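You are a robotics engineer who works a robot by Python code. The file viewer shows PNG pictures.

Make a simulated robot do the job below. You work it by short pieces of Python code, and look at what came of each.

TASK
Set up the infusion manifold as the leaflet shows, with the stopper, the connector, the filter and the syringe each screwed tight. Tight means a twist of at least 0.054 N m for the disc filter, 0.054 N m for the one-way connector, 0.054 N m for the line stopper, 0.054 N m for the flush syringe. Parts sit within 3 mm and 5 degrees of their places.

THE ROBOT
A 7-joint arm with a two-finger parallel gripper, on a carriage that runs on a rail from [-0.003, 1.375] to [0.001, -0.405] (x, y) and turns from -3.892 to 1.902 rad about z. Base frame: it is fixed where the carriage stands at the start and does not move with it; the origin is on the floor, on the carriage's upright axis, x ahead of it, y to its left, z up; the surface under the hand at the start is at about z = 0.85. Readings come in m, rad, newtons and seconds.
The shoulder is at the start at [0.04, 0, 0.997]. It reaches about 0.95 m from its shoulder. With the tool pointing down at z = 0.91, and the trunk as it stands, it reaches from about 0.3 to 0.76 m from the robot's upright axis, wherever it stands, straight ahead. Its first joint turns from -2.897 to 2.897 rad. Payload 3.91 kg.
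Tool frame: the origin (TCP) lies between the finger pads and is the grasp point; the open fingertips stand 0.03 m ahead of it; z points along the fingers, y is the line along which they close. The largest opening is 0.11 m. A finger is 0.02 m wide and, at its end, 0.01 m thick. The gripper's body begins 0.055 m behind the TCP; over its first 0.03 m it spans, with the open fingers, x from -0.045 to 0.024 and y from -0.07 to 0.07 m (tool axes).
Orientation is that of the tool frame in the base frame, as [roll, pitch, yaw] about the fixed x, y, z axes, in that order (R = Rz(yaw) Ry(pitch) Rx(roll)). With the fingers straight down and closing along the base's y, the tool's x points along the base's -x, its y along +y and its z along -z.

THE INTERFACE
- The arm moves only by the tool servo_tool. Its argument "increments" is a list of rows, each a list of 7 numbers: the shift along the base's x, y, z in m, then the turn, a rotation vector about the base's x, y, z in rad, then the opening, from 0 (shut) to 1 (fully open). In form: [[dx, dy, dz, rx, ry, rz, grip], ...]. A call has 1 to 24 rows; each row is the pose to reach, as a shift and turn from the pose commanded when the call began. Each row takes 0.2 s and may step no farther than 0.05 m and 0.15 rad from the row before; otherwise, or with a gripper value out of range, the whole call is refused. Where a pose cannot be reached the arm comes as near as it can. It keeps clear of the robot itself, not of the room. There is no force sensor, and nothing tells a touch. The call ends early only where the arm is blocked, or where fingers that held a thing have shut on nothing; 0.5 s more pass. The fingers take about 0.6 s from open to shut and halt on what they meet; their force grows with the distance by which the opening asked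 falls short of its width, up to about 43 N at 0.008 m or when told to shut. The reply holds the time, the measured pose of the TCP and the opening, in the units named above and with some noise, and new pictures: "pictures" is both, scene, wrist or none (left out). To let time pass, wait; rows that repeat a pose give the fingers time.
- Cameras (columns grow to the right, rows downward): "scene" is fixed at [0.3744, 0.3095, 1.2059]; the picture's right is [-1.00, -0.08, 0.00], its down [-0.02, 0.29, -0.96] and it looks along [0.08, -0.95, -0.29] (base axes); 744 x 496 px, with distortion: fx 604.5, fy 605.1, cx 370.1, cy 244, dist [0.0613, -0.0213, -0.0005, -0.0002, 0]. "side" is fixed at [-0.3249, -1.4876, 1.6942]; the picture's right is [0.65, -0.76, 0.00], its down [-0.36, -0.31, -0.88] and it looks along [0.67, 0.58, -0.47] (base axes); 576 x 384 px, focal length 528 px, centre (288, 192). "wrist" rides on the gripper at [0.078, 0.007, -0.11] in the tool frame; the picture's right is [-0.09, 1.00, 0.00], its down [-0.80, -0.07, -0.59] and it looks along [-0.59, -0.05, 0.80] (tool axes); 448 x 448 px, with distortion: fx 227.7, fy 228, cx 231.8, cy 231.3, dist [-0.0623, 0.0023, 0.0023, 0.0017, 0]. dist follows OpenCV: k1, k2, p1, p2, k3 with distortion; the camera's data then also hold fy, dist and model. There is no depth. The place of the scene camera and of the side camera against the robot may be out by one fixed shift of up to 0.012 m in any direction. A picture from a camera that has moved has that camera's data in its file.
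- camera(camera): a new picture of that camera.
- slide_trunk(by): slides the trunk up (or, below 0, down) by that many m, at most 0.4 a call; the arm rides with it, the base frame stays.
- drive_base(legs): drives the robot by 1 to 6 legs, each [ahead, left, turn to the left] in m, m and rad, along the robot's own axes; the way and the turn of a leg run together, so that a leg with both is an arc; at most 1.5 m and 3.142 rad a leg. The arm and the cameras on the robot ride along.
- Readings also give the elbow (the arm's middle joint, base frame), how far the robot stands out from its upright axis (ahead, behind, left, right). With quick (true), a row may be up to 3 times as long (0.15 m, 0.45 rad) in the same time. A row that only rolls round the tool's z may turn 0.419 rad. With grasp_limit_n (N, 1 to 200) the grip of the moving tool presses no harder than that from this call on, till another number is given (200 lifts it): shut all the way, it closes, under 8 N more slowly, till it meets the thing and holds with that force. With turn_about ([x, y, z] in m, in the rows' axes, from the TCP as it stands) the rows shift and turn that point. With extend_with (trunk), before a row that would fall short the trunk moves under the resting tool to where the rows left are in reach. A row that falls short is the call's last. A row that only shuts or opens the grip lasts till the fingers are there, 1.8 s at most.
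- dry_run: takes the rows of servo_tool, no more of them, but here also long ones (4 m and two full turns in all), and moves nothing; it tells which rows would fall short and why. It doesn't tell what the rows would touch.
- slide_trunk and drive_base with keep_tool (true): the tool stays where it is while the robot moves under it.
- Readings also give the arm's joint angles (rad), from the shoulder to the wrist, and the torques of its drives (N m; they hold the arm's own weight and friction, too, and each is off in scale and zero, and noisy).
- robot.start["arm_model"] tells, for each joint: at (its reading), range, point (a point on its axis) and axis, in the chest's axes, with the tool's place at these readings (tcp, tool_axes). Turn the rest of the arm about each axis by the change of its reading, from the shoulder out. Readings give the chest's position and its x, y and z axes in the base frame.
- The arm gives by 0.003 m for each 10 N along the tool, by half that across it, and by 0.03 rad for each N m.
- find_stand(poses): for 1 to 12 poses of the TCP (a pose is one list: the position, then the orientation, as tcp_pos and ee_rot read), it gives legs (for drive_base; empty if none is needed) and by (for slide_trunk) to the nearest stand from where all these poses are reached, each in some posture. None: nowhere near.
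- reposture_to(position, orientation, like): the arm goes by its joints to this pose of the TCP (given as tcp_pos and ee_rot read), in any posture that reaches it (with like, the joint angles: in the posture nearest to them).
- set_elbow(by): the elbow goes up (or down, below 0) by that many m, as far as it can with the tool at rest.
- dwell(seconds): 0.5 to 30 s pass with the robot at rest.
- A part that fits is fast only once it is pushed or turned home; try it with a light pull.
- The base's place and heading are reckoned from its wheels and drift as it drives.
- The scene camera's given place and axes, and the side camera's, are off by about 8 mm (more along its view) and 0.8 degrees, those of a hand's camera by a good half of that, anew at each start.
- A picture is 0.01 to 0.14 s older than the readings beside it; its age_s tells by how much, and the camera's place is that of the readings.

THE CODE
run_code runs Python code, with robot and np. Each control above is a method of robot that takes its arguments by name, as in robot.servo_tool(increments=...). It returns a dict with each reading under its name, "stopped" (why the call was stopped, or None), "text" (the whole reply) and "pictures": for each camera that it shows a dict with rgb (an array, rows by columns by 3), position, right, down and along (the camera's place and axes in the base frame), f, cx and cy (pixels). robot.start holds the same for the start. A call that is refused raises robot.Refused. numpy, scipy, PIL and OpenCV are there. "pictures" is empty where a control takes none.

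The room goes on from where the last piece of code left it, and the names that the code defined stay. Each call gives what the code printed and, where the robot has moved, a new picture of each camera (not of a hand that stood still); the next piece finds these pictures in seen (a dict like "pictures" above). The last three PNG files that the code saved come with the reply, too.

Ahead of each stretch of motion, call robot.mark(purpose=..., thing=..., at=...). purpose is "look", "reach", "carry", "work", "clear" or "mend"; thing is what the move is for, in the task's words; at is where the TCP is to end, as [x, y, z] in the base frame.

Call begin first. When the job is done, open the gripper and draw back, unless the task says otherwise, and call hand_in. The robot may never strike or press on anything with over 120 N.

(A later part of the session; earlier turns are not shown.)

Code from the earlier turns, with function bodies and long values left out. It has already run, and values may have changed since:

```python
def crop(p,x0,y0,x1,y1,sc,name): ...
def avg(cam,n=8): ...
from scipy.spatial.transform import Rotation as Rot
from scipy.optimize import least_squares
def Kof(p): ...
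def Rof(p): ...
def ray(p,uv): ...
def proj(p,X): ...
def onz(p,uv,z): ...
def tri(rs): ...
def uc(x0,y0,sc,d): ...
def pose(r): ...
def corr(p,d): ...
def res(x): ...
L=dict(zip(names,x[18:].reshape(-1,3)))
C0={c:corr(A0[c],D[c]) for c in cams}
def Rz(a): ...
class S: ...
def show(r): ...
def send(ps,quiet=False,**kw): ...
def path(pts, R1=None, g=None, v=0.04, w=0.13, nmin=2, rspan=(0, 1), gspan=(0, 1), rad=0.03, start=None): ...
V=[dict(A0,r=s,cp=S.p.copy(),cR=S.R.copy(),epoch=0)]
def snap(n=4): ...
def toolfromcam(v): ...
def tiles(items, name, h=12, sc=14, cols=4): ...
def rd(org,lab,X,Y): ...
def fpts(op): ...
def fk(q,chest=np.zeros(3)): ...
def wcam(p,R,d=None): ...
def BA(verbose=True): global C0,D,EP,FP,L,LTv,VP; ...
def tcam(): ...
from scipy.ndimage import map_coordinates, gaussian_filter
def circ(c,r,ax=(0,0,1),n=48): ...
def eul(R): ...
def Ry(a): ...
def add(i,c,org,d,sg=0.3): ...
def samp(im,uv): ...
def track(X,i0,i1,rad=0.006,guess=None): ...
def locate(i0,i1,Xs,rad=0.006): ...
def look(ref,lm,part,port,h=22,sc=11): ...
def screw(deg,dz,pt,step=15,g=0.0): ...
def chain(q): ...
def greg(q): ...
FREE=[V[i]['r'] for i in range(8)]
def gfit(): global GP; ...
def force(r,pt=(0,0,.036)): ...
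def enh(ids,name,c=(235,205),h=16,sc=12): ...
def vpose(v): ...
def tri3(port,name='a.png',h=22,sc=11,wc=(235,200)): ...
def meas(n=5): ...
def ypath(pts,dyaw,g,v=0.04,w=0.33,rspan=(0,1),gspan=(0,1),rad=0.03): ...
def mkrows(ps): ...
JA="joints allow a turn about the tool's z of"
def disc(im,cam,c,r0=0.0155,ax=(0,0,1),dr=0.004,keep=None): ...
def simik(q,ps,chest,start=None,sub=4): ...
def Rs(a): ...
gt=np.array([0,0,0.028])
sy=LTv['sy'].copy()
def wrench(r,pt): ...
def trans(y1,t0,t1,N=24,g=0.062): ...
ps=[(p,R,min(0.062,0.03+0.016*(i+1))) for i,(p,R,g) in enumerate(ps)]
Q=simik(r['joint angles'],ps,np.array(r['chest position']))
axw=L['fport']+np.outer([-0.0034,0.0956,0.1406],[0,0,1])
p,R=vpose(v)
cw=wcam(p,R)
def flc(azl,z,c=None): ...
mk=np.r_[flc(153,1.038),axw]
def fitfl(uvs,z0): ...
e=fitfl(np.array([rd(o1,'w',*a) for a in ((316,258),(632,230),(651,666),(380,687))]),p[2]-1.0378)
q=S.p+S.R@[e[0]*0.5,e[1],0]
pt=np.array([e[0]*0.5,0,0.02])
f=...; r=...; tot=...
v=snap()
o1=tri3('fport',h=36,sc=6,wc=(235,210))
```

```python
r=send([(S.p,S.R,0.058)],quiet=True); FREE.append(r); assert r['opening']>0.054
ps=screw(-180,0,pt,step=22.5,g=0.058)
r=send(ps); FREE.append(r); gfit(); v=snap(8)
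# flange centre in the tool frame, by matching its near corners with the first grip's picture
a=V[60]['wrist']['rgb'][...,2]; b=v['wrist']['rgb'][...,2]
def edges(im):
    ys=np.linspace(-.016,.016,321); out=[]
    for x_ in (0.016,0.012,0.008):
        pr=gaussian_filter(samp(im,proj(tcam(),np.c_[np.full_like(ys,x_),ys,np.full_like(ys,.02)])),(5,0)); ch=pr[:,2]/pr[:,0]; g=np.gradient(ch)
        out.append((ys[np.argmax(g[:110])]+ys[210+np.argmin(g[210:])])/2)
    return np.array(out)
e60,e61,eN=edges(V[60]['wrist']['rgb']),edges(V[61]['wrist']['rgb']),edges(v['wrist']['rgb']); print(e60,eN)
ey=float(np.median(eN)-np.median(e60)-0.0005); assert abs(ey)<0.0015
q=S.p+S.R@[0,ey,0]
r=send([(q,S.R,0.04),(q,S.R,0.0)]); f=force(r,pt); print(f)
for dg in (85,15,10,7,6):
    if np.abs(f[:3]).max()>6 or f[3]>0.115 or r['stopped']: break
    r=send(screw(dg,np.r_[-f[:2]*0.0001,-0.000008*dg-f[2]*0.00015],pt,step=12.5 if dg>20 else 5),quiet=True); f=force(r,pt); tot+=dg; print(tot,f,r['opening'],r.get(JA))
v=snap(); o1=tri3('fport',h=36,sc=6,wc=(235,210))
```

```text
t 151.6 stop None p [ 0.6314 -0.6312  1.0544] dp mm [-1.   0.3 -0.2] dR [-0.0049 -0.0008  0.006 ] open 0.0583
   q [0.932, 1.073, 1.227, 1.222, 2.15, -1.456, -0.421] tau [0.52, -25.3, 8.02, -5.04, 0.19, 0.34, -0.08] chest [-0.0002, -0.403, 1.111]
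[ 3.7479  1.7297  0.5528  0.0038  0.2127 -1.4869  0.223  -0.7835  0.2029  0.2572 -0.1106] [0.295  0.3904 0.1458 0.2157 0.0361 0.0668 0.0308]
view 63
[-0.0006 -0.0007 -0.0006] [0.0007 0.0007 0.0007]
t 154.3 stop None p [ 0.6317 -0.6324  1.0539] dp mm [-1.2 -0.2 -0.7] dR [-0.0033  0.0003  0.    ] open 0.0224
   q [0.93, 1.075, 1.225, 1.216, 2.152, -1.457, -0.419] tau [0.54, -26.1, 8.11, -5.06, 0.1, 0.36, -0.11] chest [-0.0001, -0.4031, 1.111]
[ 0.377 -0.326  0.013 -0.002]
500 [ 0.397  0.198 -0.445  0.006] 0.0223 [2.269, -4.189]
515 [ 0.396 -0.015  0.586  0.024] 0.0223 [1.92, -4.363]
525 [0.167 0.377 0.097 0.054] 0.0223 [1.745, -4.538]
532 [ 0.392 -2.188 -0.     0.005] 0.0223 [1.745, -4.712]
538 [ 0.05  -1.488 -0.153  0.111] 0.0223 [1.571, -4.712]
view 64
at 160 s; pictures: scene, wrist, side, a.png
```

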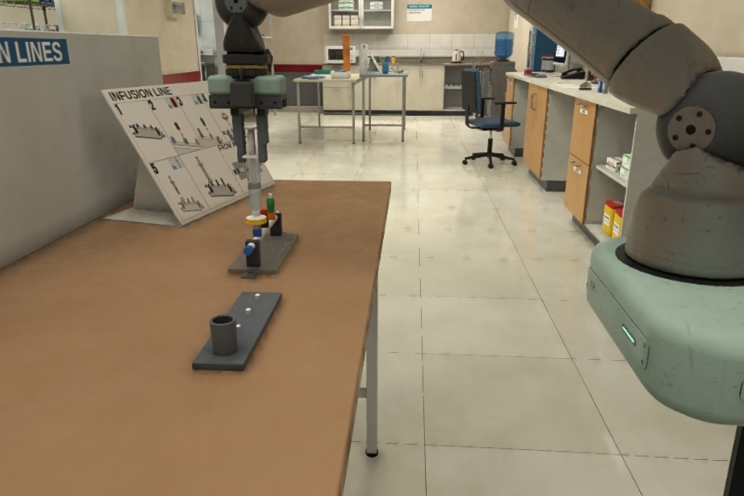

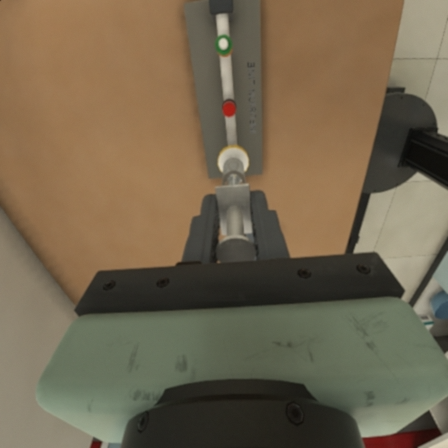

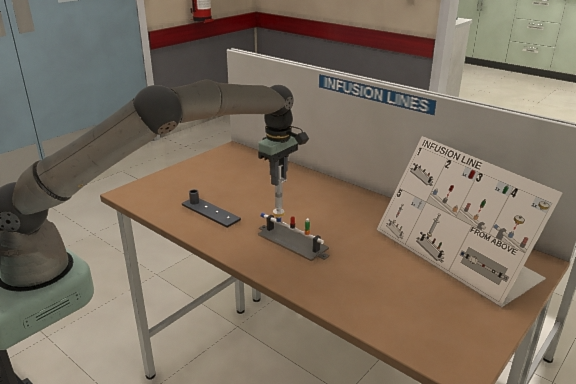

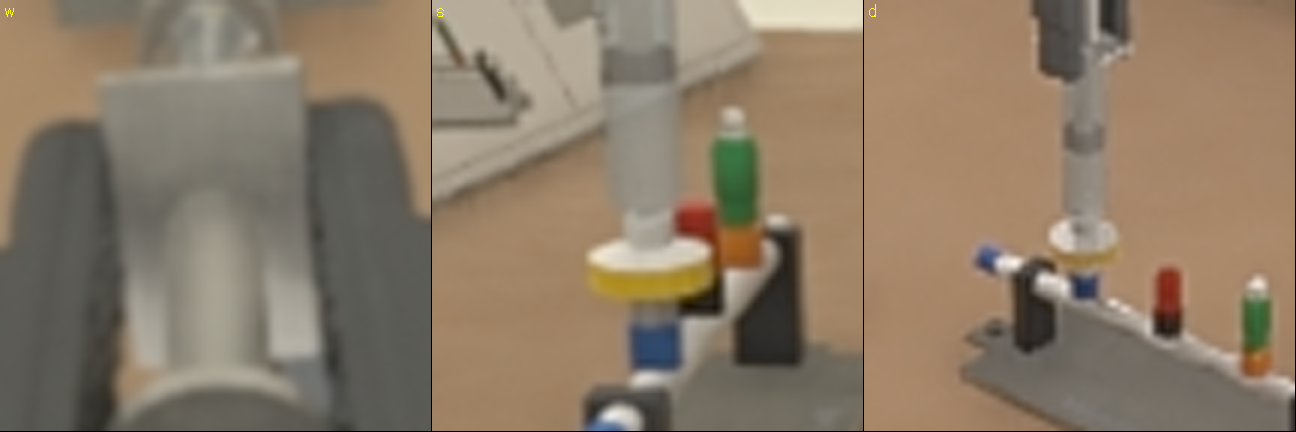

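```python
r=send(screw(3,[0,0.0002,0],pt,step=1.5)); print(force(r,pt))
r=send([(S.p+[0,0,0.0012],S.R,0.0)]); print('pull',force(r,pt))
v=snap(); o1=tri3('fport',h=36,sc=6,wc=(235,210))
```

```text
t 160.2 stop None p [ 0.6321 -0.6319  1.0553] dp mm [-0.5  0.2  1.7] dR [0.0041 0.0014 0.0052] open 0.0223
   q [0.829, 0.925, 0.904, 1.213, 2.438, -1.318, 1.646] tau [1.11, -26.34, 5.17, -8.09, -0.18, 0.35, 0.01] chest [0.0011, -0.4021, 1.1131]
[ 0.52  -2.098  0.301  0.125]
t 160.9 stop None p [ 0.6321 -0.6318  1.0554] dp mm [-0.5  0.3  0.6] dR [0.0041 0.0024 0.0052] open 0.0223
   q [0.829, 0.925, 0.904, 1.215, 2.438, -1.318, 1.648] tau [0.75, -29.25, 6.94, -8.53, -0.03, 0.36, -0.01] chest [0.001, -0.4046, 1.1117]
pull [ 0.434 -1.093  5.41   0.098]
view 65
at 161 s; pictures: scene, wrist, side, a.png
```

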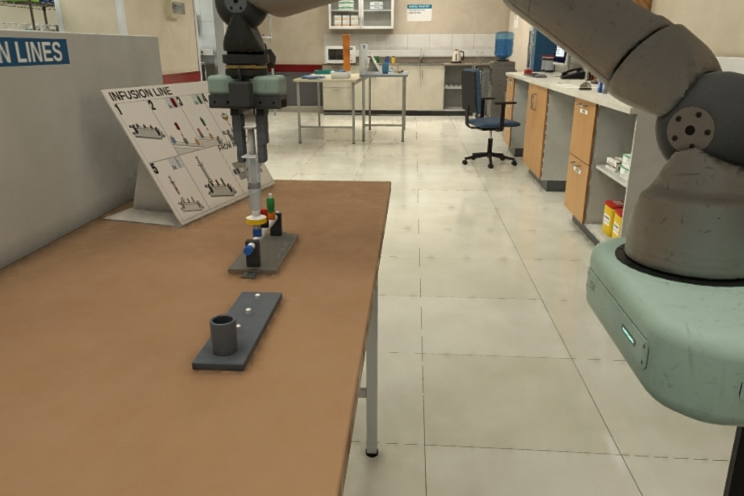

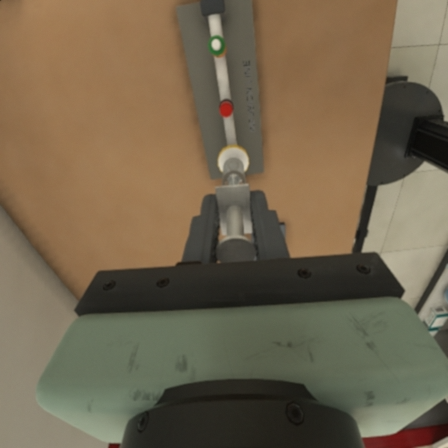

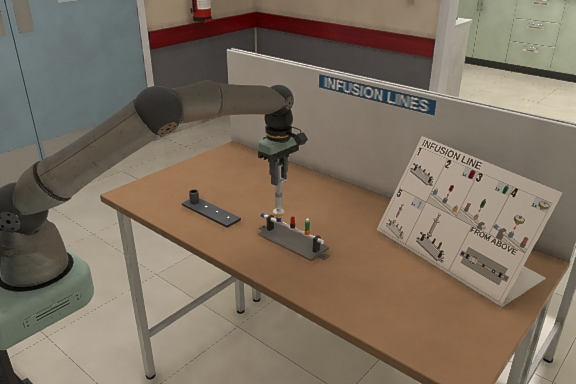

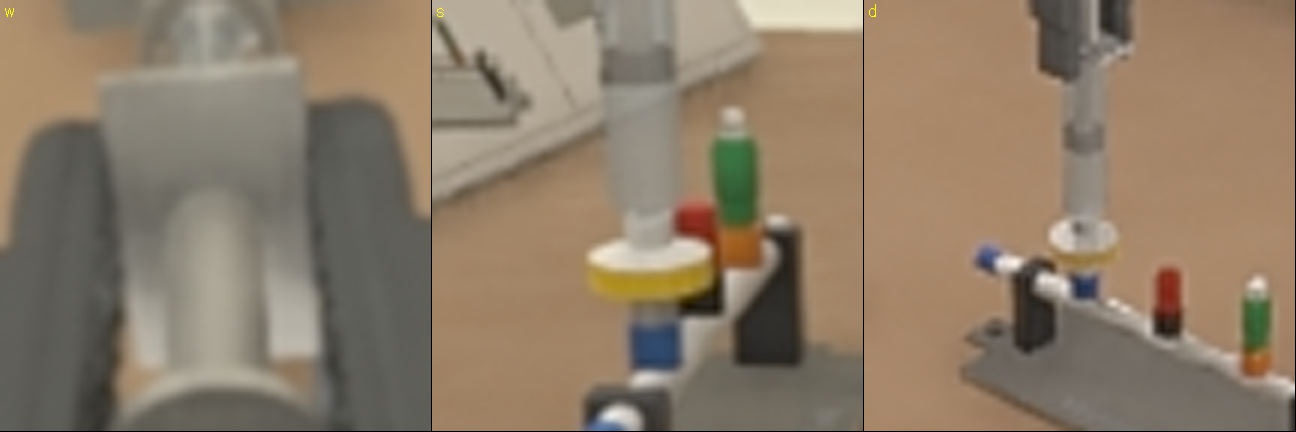

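```python
end=np.array([0.53,-0.59,1.17])
robot.mark(purpose='clear',thing='flush syringe',at=list(map(float,end)))
r=send([(S.p,S.R,0.06)],quiet=True); assert r['opening']>0.05
ps=path([S.p+[0,0,0.105],end],g=0.11,rad=0.035,v=0.035)
d=robot.dry_run(increments=mkrows(ps))['text']; assert 'every row' in d,d
r=send(ps); v=snap(8)
mk=np.r_[L['fport']+np.outer([-0.0068,0.0922,0.1372],[0,0,1]),[L['stop2'],L['conn2'],L['mA'],L['mB'],L['mC']]]
o2=tiles([(v[c]['rgb'],proj(C0[c],[0.632,-0.66,0.96]),c,proj(C0[c],mk)) for c in ('scene','side')],'b.png',h=88,sc=4,cols=2)
```

```text
t 164.3 stop None p [ 0.5257 -0.59    1.1714] dp mm [-4.3  0.   1.4] dR [-0.0052 -0.0033  0.0032] open 0.1099
   q [1.098, 0.559, 1.084, 1.541, 2.634, -1.344, 1.651] tau [-0.23, -17.31, 4.99, -8.03, 0.26, 0.23, -0.17] chest [0.0009, -0.4035, 1.1109]
view 66
at 164 s; pictures: scene, wrist, side, b.png
```

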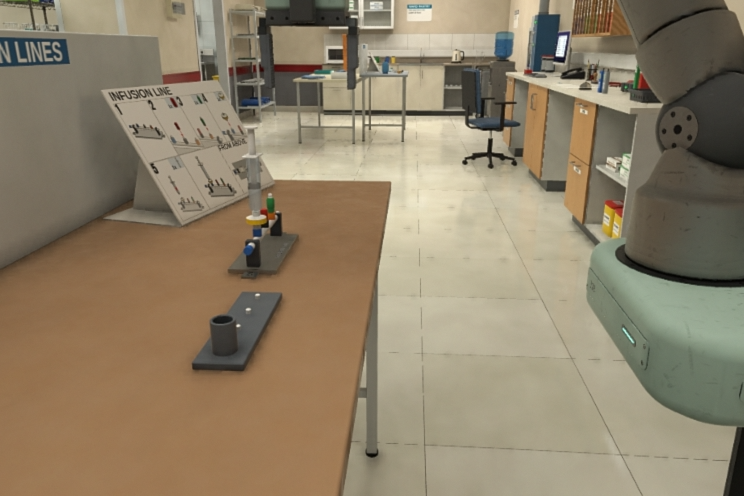

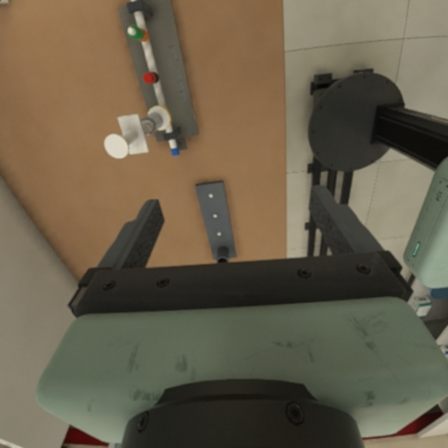

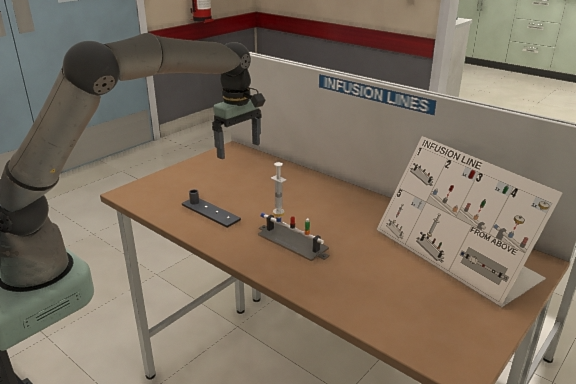

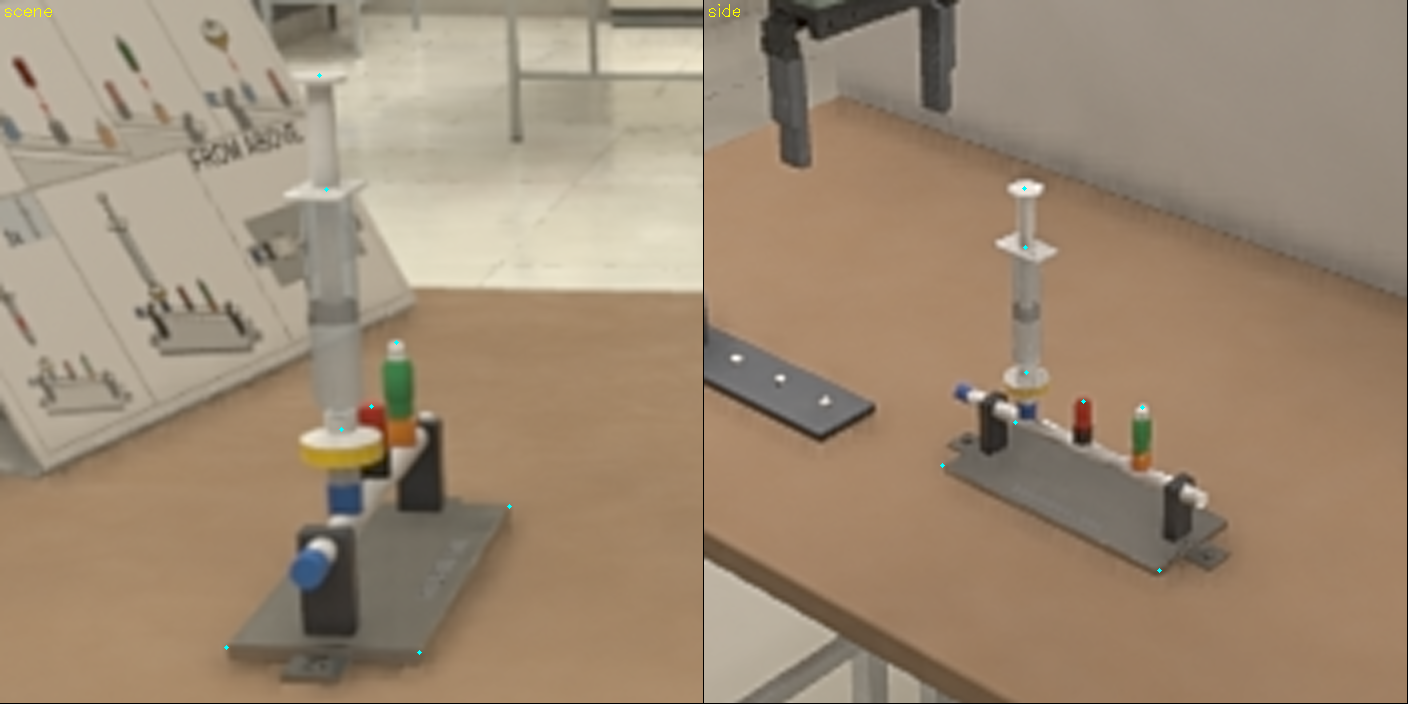

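Request:
hand_in()

```text
Handed in.
```

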